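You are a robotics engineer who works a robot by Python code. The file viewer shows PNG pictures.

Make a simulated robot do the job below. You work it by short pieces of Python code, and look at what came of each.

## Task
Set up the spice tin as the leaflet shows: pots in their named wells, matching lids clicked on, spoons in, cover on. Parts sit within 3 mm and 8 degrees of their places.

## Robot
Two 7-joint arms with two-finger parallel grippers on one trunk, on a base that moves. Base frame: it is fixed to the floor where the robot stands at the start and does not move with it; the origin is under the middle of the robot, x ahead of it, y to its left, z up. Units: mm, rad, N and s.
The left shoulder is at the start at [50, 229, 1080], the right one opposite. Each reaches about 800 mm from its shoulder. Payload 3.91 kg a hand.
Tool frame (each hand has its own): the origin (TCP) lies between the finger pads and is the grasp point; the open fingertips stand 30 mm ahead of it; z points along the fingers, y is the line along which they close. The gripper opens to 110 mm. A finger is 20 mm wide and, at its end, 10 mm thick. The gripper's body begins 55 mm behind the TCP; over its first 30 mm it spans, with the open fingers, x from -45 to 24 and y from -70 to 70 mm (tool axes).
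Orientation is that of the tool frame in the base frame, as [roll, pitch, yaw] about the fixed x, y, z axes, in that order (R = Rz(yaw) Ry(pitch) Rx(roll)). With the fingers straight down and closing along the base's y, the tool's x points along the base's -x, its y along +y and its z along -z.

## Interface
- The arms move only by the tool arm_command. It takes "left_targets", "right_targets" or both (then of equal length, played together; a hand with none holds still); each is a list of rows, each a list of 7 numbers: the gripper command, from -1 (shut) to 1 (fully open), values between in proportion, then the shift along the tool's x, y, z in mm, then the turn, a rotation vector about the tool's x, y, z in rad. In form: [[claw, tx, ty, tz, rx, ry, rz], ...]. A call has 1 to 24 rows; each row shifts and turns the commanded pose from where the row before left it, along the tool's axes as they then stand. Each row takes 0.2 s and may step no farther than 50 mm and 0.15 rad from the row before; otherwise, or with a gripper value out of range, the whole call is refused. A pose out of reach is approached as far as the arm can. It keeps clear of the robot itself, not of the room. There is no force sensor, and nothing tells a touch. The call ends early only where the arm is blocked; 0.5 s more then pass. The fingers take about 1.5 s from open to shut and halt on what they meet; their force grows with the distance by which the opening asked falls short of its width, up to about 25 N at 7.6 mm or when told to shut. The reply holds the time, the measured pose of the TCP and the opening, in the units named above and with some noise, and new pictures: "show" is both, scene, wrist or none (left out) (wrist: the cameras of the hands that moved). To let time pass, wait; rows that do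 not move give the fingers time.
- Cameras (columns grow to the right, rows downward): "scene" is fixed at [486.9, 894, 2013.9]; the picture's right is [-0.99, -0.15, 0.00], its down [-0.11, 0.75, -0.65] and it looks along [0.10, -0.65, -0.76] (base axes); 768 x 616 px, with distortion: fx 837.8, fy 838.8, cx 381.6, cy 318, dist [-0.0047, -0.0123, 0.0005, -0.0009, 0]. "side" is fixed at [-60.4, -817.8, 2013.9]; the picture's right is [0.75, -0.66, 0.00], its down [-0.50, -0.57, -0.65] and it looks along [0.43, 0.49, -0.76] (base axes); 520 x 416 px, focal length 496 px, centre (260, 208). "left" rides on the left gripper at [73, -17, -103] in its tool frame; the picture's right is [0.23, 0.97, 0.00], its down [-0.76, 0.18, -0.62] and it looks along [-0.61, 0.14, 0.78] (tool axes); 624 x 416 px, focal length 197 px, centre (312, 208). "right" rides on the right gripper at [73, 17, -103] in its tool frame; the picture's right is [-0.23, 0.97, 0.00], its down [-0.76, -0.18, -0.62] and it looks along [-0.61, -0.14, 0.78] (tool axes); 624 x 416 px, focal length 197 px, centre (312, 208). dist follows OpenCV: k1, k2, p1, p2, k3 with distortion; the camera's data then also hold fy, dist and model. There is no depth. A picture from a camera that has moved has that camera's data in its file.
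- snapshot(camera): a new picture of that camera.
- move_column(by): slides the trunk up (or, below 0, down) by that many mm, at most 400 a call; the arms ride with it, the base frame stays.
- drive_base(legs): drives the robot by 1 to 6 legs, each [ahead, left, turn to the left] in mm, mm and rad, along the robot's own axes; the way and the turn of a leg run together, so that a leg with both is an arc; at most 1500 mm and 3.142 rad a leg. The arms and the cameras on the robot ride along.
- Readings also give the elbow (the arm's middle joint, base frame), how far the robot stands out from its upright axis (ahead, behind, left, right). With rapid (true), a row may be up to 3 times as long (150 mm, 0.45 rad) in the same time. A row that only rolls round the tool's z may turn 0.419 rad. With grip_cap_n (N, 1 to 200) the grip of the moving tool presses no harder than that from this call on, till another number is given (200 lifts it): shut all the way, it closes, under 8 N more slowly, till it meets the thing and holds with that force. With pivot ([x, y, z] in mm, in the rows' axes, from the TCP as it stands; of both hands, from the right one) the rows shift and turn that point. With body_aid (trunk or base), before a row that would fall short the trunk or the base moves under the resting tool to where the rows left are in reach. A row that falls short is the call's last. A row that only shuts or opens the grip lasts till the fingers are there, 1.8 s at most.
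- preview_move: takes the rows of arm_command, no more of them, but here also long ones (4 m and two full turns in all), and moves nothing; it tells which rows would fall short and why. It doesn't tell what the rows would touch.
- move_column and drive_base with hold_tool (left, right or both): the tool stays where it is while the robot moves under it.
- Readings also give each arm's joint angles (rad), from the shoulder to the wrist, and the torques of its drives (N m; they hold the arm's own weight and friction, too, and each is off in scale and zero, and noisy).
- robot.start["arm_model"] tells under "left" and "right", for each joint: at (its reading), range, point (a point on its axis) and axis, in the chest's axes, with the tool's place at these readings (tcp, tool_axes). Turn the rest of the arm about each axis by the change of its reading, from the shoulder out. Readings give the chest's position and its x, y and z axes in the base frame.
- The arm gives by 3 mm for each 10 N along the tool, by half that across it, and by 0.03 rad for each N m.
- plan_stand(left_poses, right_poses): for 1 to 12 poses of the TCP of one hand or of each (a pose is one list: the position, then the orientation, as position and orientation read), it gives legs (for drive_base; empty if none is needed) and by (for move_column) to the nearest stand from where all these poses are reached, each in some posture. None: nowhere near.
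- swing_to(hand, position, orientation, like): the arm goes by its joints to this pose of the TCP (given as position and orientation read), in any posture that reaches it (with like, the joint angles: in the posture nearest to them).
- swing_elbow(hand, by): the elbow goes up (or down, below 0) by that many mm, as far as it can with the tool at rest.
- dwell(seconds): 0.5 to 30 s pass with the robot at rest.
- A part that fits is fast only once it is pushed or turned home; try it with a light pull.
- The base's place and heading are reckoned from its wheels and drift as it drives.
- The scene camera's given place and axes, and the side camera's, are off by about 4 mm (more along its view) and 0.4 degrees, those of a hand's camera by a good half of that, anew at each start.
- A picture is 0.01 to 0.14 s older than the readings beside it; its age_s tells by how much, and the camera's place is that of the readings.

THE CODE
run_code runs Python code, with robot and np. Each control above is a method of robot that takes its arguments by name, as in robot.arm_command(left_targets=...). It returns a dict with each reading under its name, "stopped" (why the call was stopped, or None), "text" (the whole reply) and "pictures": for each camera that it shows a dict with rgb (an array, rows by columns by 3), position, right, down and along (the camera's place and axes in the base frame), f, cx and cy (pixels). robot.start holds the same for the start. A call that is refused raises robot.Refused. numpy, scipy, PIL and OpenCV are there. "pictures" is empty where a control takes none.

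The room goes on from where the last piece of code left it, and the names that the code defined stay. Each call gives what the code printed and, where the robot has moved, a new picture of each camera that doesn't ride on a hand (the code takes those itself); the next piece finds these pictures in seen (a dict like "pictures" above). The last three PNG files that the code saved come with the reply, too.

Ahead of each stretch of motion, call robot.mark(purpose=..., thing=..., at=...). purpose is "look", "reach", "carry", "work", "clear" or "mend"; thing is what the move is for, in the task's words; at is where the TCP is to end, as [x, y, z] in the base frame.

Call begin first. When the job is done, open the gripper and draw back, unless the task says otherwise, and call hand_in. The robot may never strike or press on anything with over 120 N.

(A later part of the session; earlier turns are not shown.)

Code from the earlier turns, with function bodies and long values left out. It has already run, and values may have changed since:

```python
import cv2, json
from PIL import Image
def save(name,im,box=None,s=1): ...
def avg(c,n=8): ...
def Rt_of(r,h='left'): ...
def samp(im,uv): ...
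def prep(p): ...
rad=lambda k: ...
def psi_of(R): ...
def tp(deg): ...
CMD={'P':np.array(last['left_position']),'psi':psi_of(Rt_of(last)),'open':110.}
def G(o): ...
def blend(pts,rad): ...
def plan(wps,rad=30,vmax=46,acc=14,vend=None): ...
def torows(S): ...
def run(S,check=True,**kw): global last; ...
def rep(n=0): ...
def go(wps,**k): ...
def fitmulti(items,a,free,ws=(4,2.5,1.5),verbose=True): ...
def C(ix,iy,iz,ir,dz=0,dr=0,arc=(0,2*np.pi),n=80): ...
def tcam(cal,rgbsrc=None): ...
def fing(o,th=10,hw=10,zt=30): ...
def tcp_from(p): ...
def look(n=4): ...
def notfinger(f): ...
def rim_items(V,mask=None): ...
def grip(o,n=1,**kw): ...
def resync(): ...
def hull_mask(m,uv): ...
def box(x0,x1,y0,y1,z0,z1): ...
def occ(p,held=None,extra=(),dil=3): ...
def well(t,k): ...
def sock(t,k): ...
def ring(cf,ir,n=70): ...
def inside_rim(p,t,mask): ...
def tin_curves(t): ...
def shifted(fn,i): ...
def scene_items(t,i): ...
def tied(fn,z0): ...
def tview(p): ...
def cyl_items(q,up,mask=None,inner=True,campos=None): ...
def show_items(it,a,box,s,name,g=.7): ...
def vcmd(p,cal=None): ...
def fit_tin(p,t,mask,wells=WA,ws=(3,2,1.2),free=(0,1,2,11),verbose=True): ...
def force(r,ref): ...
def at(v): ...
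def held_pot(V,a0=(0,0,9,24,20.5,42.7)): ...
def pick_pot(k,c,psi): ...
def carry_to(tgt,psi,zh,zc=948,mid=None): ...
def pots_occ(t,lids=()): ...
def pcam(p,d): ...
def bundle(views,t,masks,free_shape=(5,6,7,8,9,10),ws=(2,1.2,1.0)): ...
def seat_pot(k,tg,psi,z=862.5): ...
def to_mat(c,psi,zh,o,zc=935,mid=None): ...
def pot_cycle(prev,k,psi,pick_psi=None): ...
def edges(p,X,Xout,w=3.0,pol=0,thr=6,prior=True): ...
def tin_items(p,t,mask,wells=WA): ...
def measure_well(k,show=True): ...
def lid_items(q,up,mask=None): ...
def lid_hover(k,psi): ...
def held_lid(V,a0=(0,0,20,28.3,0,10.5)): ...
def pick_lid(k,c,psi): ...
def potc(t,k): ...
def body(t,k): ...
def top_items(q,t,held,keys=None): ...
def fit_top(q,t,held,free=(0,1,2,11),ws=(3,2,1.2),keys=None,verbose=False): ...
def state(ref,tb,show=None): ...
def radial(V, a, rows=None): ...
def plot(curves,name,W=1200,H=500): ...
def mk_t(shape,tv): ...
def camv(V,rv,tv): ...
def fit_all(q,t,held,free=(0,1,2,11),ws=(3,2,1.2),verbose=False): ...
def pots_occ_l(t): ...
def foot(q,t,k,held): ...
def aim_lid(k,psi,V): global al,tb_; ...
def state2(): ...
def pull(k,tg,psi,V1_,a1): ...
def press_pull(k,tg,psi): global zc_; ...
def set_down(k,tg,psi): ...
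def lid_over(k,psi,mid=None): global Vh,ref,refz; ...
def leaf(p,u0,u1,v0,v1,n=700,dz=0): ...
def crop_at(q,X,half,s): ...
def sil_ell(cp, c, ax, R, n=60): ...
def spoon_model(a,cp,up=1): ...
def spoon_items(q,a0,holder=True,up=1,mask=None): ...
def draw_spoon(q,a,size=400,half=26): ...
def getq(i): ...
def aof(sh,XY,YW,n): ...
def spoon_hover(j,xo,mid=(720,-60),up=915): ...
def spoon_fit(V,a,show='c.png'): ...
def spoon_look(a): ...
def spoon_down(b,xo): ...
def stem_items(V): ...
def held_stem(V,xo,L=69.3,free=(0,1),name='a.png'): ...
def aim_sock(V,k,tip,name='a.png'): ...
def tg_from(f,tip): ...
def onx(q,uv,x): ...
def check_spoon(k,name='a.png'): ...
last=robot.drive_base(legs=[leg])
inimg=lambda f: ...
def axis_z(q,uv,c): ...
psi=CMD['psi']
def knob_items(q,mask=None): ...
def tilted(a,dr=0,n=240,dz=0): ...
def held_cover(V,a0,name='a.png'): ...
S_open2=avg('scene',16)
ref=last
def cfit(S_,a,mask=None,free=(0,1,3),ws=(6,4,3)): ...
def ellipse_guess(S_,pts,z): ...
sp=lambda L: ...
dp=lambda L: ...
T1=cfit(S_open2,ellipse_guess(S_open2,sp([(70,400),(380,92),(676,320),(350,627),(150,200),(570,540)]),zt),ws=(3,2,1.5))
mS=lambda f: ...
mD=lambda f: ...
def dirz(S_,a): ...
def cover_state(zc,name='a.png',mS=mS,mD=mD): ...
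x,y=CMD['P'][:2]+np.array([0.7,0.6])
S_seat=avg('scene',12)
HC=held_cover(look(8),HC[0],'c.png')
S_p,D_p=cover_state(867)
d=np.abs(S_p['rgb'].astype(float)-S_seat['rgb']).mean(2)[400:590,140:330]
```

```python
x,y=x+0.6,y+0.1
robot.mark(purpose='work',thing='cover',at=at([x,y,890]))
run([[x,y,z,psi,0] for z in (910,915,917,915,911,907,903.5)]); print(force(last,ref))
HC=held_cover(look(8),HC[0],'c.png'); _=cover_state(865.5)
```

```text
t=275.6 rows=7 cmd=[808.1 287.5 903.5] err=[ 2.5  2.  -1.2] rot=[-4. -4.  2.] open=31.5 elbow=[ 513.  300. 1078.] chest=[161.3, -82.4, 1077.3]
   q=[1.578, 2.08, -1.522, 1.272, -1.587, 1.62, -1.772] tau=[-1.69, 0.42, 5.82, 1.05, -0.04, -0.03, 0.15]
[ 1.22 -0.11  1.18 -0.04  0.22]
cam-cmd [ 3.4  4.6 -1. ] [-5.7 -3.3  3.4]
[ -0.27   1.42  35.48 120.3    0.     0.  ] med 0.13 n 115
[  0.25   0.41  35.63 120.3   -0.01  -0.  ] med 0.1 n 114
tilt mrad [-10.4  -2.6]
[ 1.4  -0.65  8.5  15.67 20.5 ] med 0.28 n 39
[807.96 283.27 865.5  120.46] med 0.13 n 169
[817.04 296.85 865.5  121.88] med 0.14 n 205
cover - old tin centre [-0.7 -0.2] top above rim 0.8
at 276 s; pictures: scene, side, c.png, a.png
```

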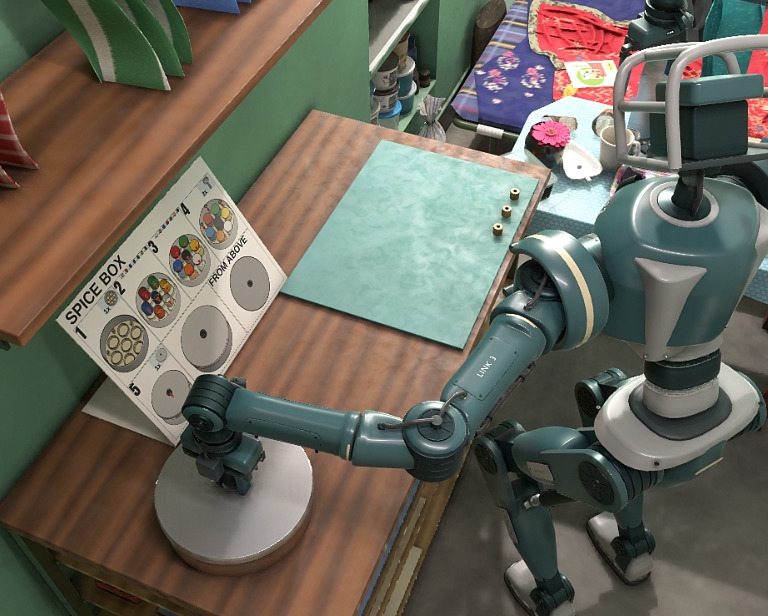

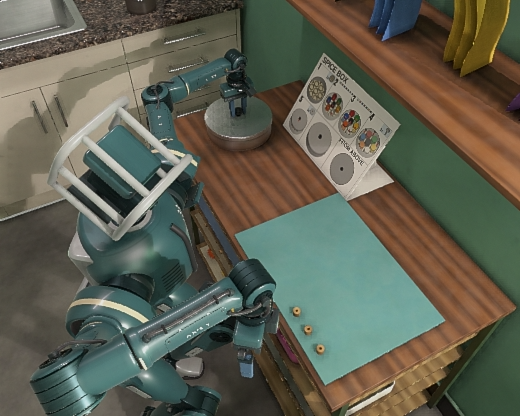

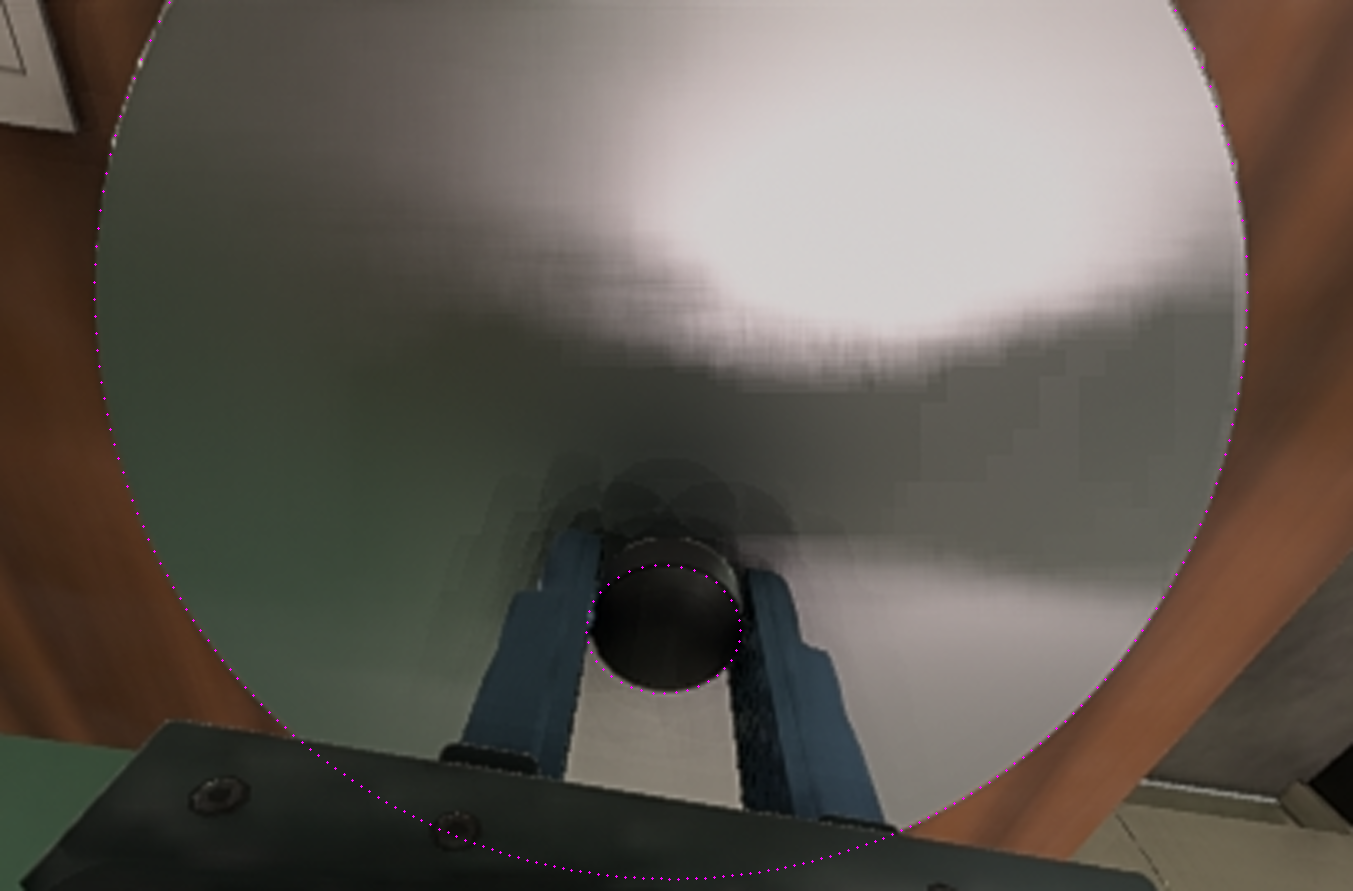

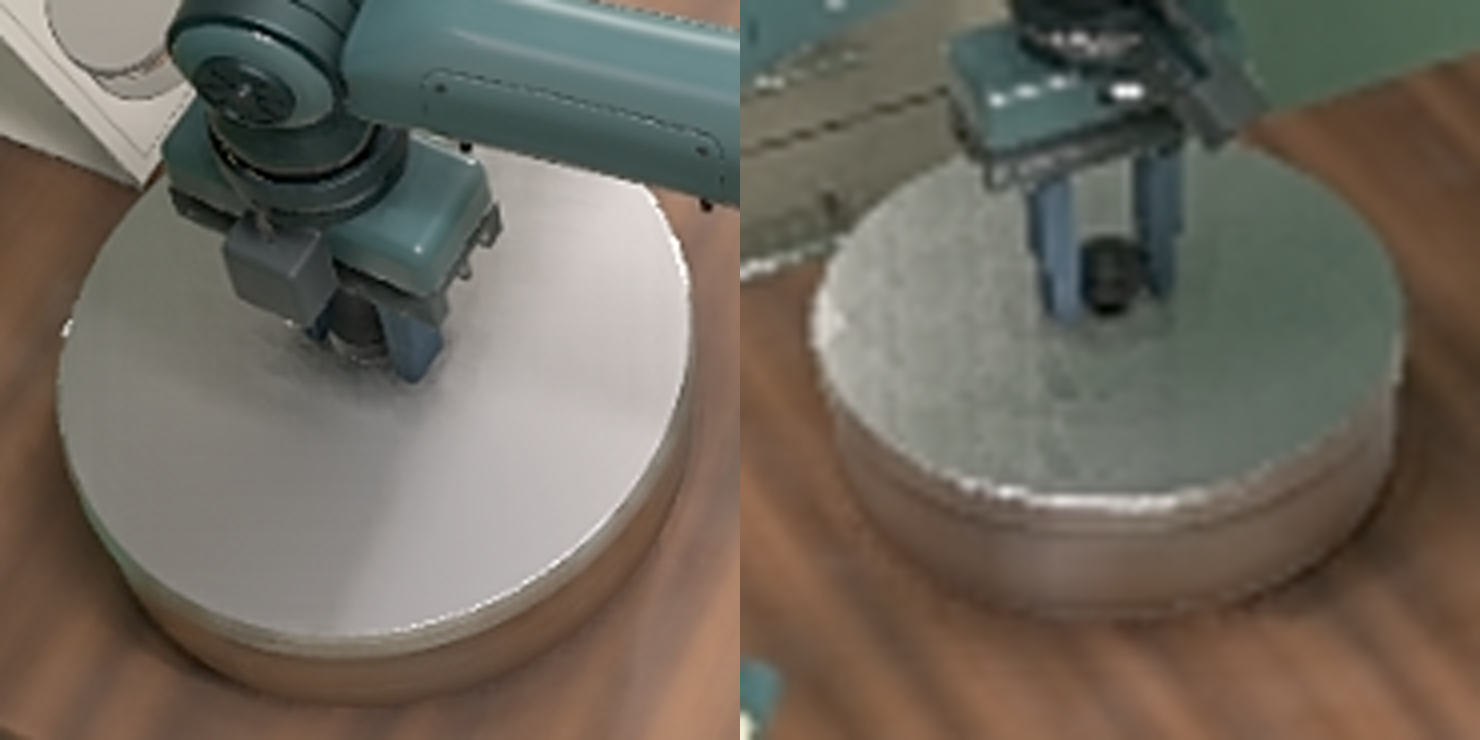

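```python
run([[x,y,z,psi,0] for z in (899,894.5,890.5)]); print(force(last,ref))
HC=held_cover(look(8),HC[0],'c.png'); _=cover_state(865)
```

```text
t=276.7 rows=3 cmd=[808.1 287.5 890.5] err=[ 2.3  1.5 10.4] rot=[ -4. -11.   3.] open=31.8 elbow=[ 513.  300. 1078.] chest=[159.2, -81.4, 1078.5]
   q=[1.578, 2.079, -1.536, 1.269, -1.581, 1.6, -1.773] tau=[-2.59, -0.55, -0.15, 1.74, 0.5, -0.08, 0.23]
[-0.81  1.59 21.68 -0.04  0.29]
cam-cmd [3.4 3.3 9.8] [-5.9 -9.6  3.1]
[ -0.47   1.92  33.34 120.3    0.     0.  ] med 0.15 n 113
[  0.08   0.38  33.56 120.3   -0.02   0.  ] med 0.12 n 112
tilt mrad [-15.3   0.1]
[-0.06  0.47  8.5  15.67 20.5 ] med 0.23 n 39
[807.94 282.95 865.   120.66] med 0.13 n 169
[817.34 297.04 865.   121.86] med 0.13 n 205
cover - old tin centre [-0.7 -0.3] top above rim 0.7
at 277 s; pictures: scene, side, c.png, a.png
```

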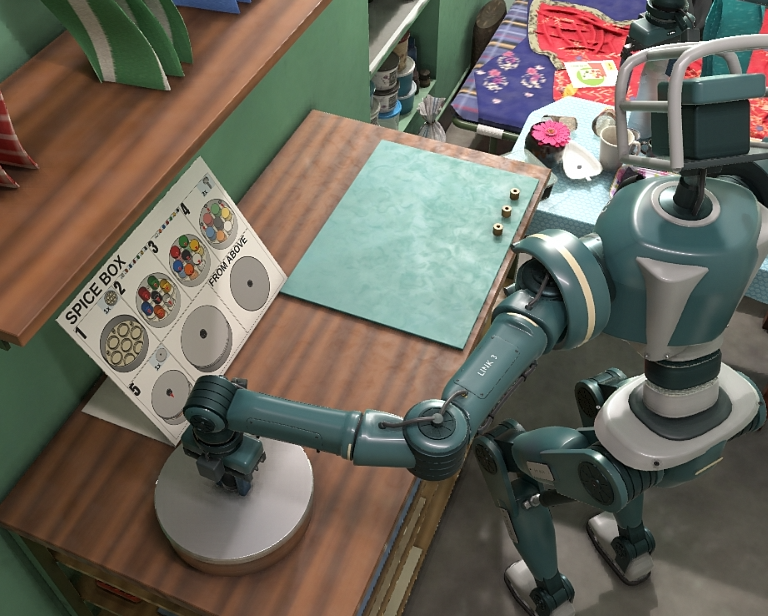

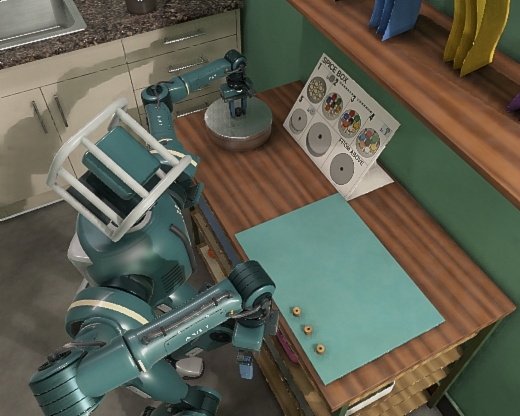

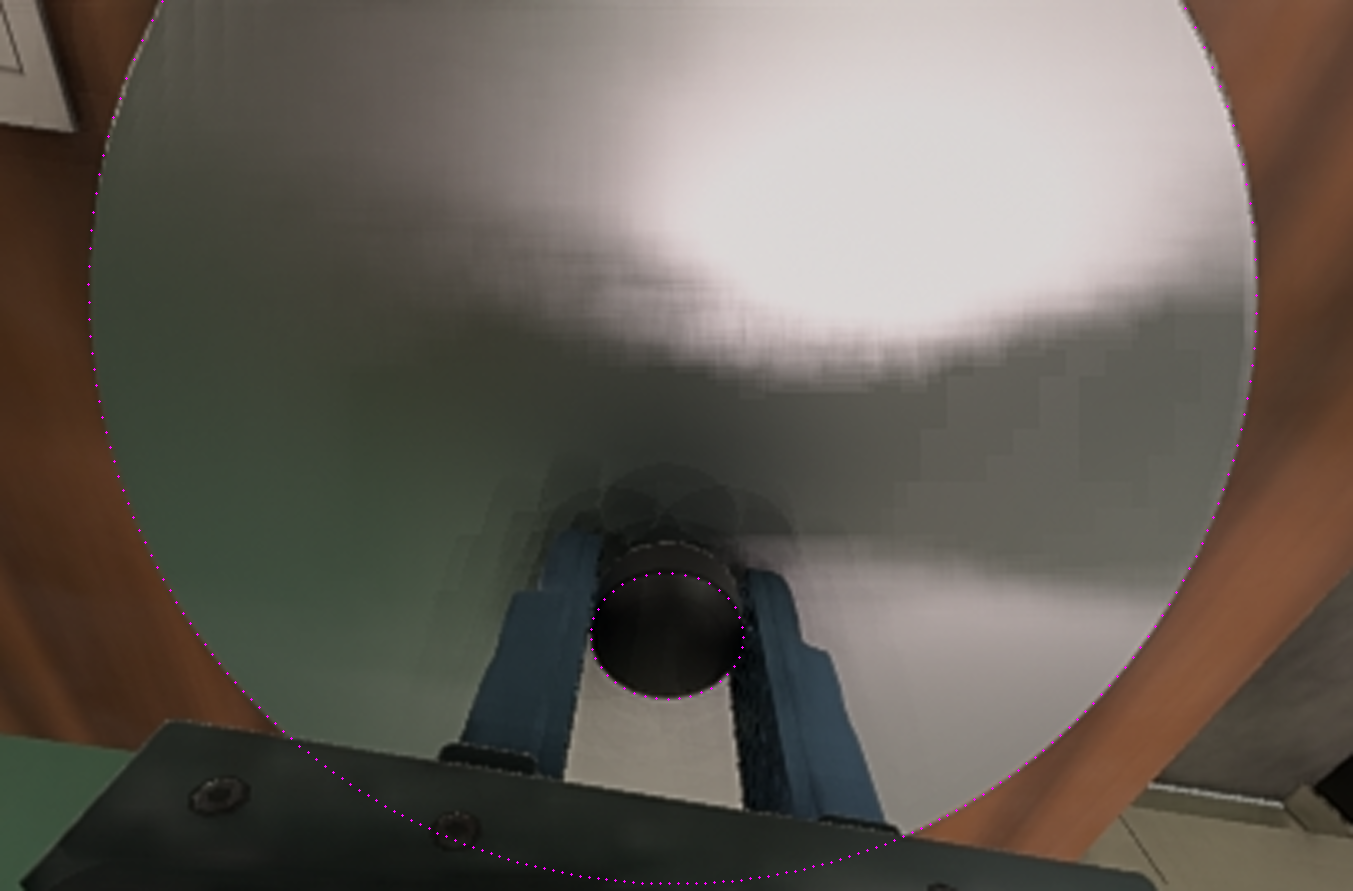

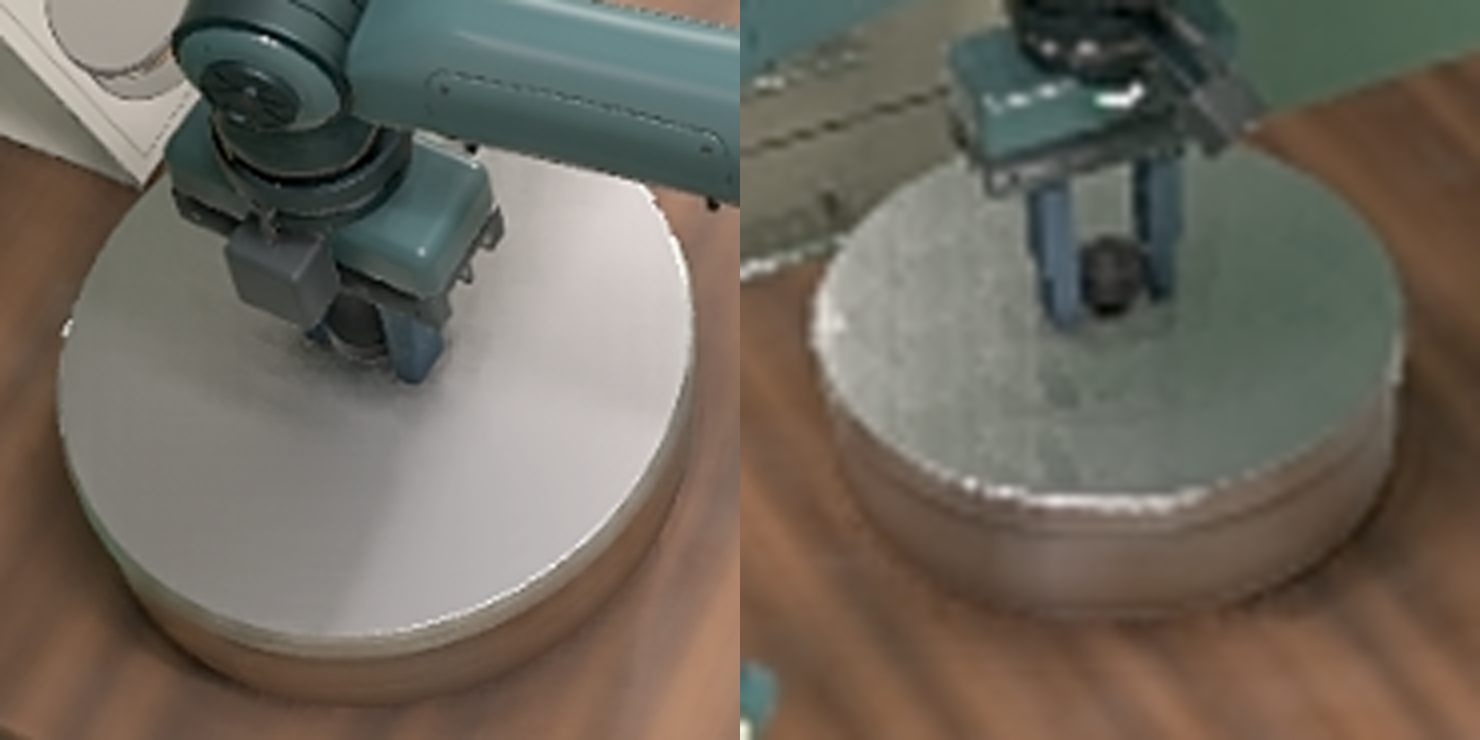

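```python
robot.mark(purpose='clear',thing='cover',at=at([720,200,1010]))
run([[x,y,895.5,psi,0],[x,y,900,psi,0]],check=False)
grip(52)
go([[x,y,960,psi,75],[720,200,1010,psi,100]],rad=25)
none=lambda f:np.ones(len(f),bool)
S_end,D_end=cover_state(865,mS=lambda f:~((f[:,1]<440)&(f[:,0]>215)),mD=none)
V=look(10); save('b.png',V['rgb'],None,2)
```

```text
t=277.3 rows=2 cmd=[808.1 287.5 900. ] err=[2.5 1.4 0.7] rot=[-4. -9.  3.] open=31.6 elbow=[ 509.  299. 1079.] chest=[161.2, -82.9, 1078.0]
   q=[1.571, 2.084, -1.527, 1.278, -1.58, 1.604, -1.77] tau=[-2.69, -0.13, 5.96, 0.94, 0.01, 0.1, 0.11]
t=278.1 rows=1 cmd=[808.1 287.5 900. ] err=[3.2 1.6 1.2] rot=[-4. -9.  1.] open=51.7 elbow=[ 510.  301. 1074.] chest=[160.7, -82.3, 1078.7]
   q=[1.606, 2.082, -1.539, 1.276, -1.602, 1.616, -1.772] tau=[-3.19, -0.22, 5.12, 0.63, -0.15, 0.31, 0.22]
t=280.5 rows=7 cmd=[ 720.  200. 1010.] err=[ 1.5  1.1 -2.2] rot=[ 4. -7. -4.] open=99.7 elbow=[ 448.  314. 1139.] chest=[162.4, -81.2, 1084.4]
   q=[1.325, 2.299, -1.147, 1.806, -1.36, 1.756, -1.408] tau=[-3.3, 3.39, 5.91, -0.73, 0.0, 0.1, 0.16]
[807.06 283.24 865.   120.58] med 0.13 n 194
[816.77 297.69 865.   121.68] med 0.23 n 240
cover - old tin centre [-1.6  0.1] top above rim 1.0
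cam-cmd [ 1.9  3.2 -0.8] [-0.  -8.5 -4.6]
at 280 s; pictures: scene, side, a.png, b.png
```

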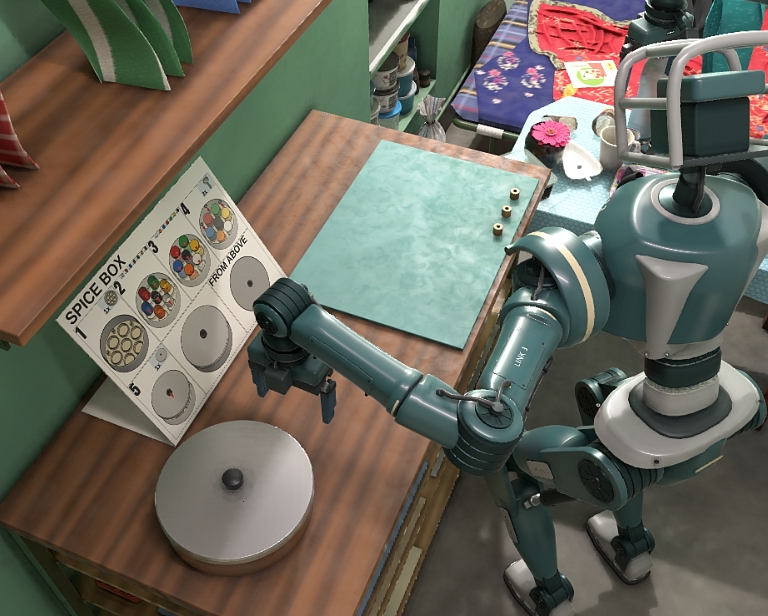

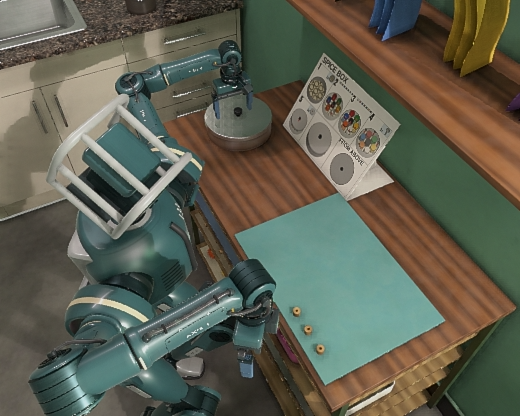

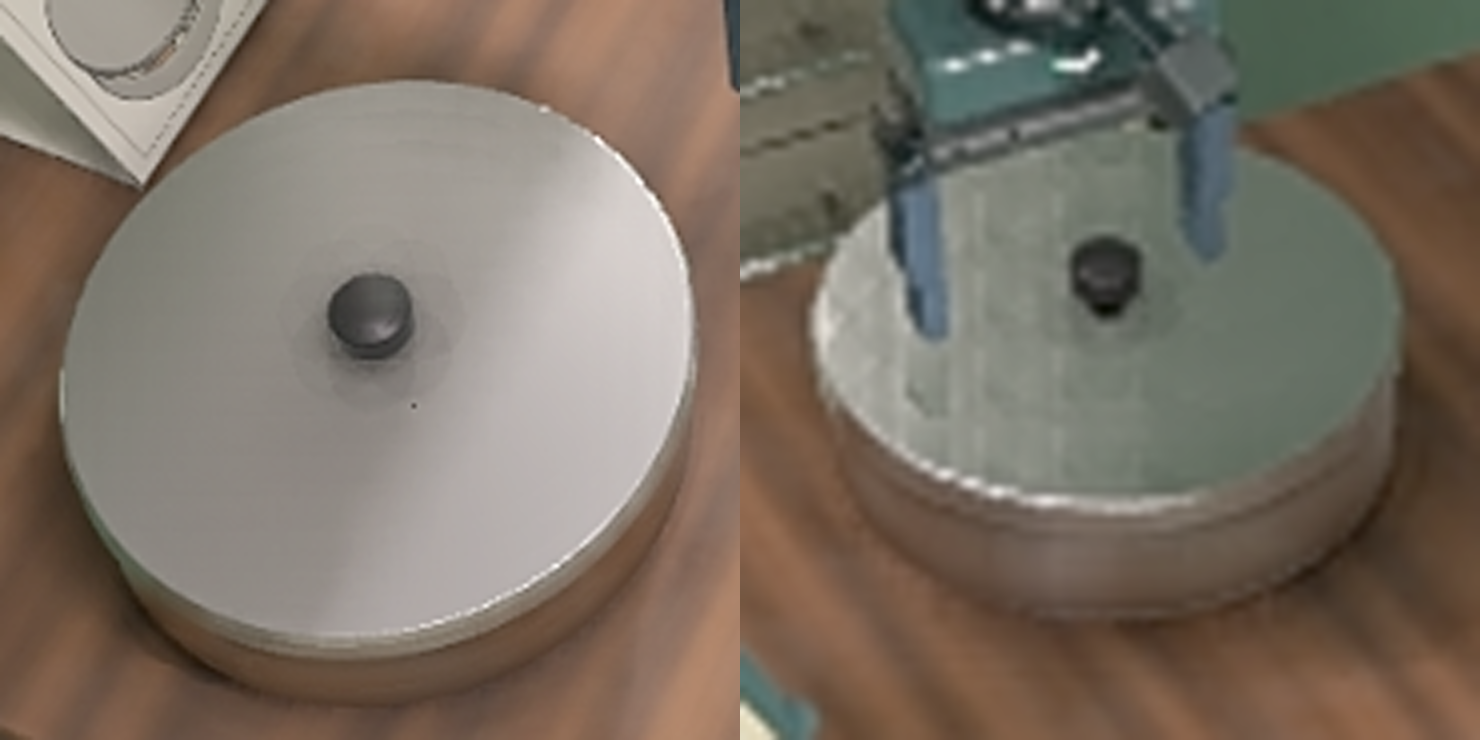

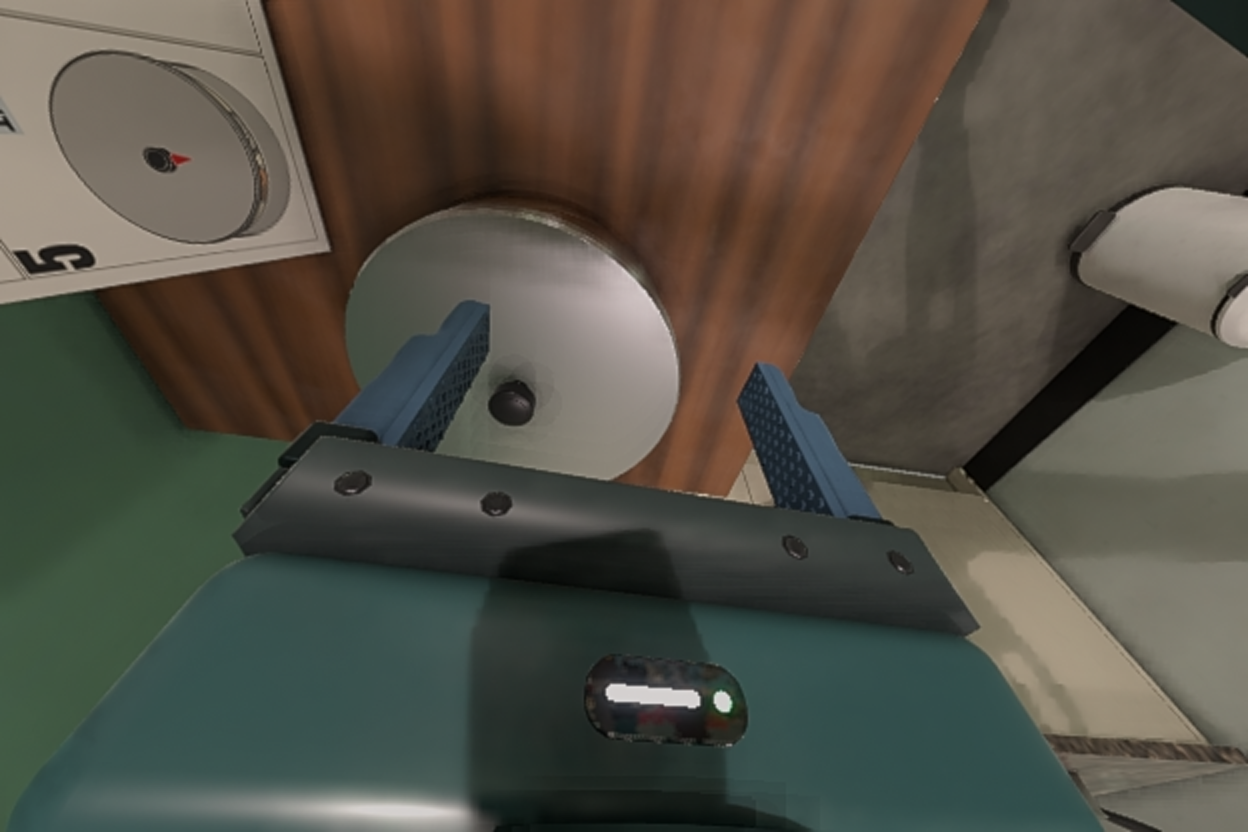

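```python
S_end=avg('scene',24); D_end=avg('side',24)
# tin's foot before and after
cp=S_end['position']; d=np.arctan2(cp[1]-T1[1],cp[0]-T1[0])
for nm,S_ in (('open',S_open2),('covered',S_end)):
    print(nm,end=' '); fitmulti([(S_,C(0,1,2,3,arc=(d-1.25,d+1.25),n=120),0,None)],[T1[0],T1[1],801,116.8],[0,1],ws=(4,3,2))
it=[(S_end,lambda a:(tilted(a),tilted(a,1)),0,None)]
b=fitmulti(it,[807.1,283.2,865,120.5,0,0],[0,1,3,4,5],ws=(2,1.5)); print('tilt deg',np.degrees(b[4:]).round(2))
b0=fitmulti([(S_open2,lambda a:(tilted(a),tilted(a,1)),0,None)],np.r_[T1,0,0],[0,1,3,4,5],ws=(2,1.5)); print('rim tilt deg',np.degrees(b0[4:]).round(2))
s0=robot.start['pictures']['scene']['rgb']; d0=robot.start['pictures']['side']['rgb']
Image.fromarray(np.hstack([s0,S_end['rgb'].astype(np.uint8)])).save('a.png')
Image.fromarray(cv2.resize(np.hstack([d0,D_end['rgb'].astype(np.uint8)]),None,fx=1.5,fy=1.5)).save('b.png')
```

```text
open [810.   283.43 801.   116.8 ] med 0.37 n 119
covered [807.03 285.96 801.   116.8 ] med 0.23 n 119
[807.   283.08 865.   120.8    0.     0.01] med 0.13 n 240
tilt deg [0.06 0.33]
[809.   282.36 862.4  116.29   0.01   0.01] med 0.25 n 240
rim tilt deg [0.67 0.48]
at 280 s; pictures: a.png, b.png
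```

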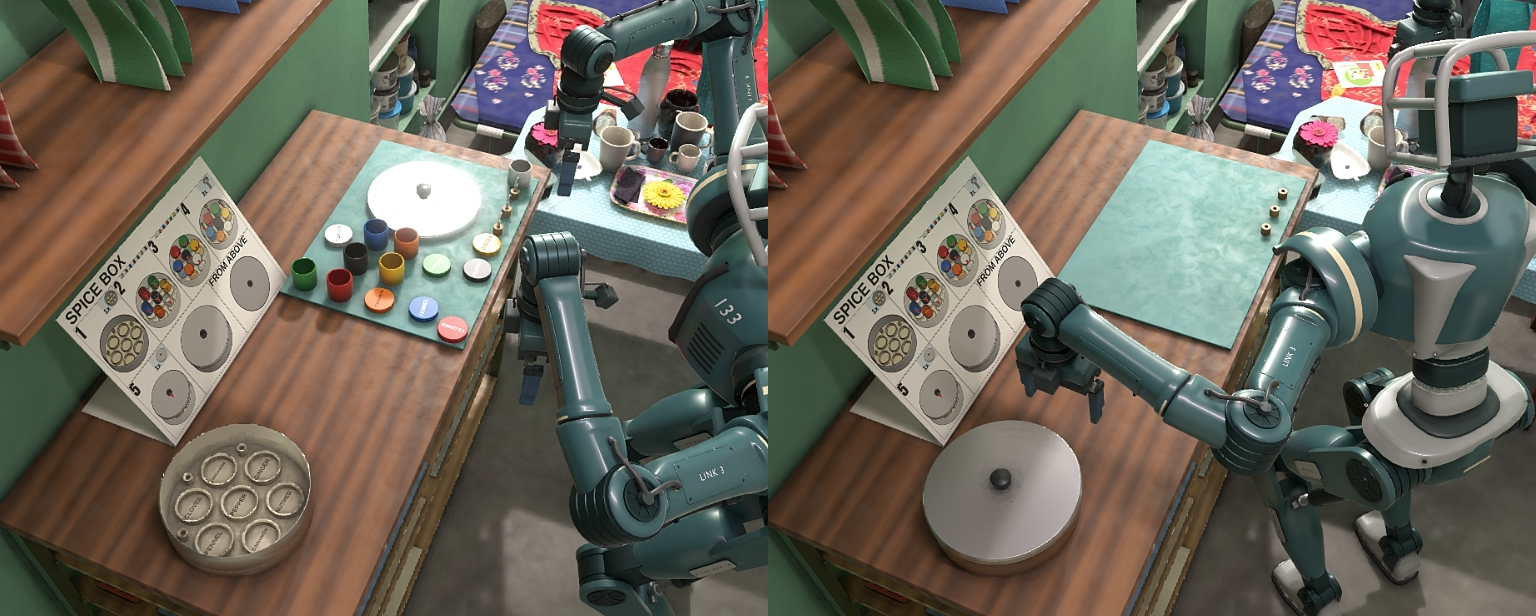

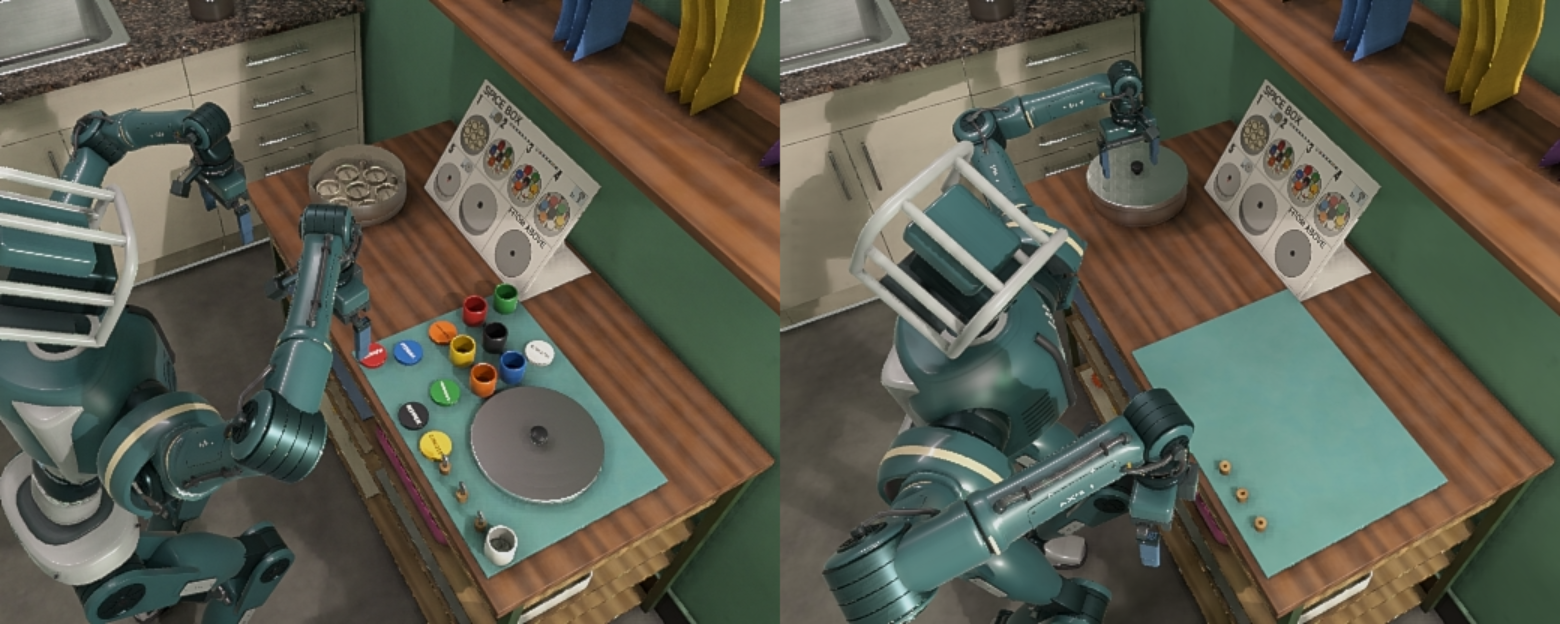

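Request:
hand_in()

```text
Handed in.
```

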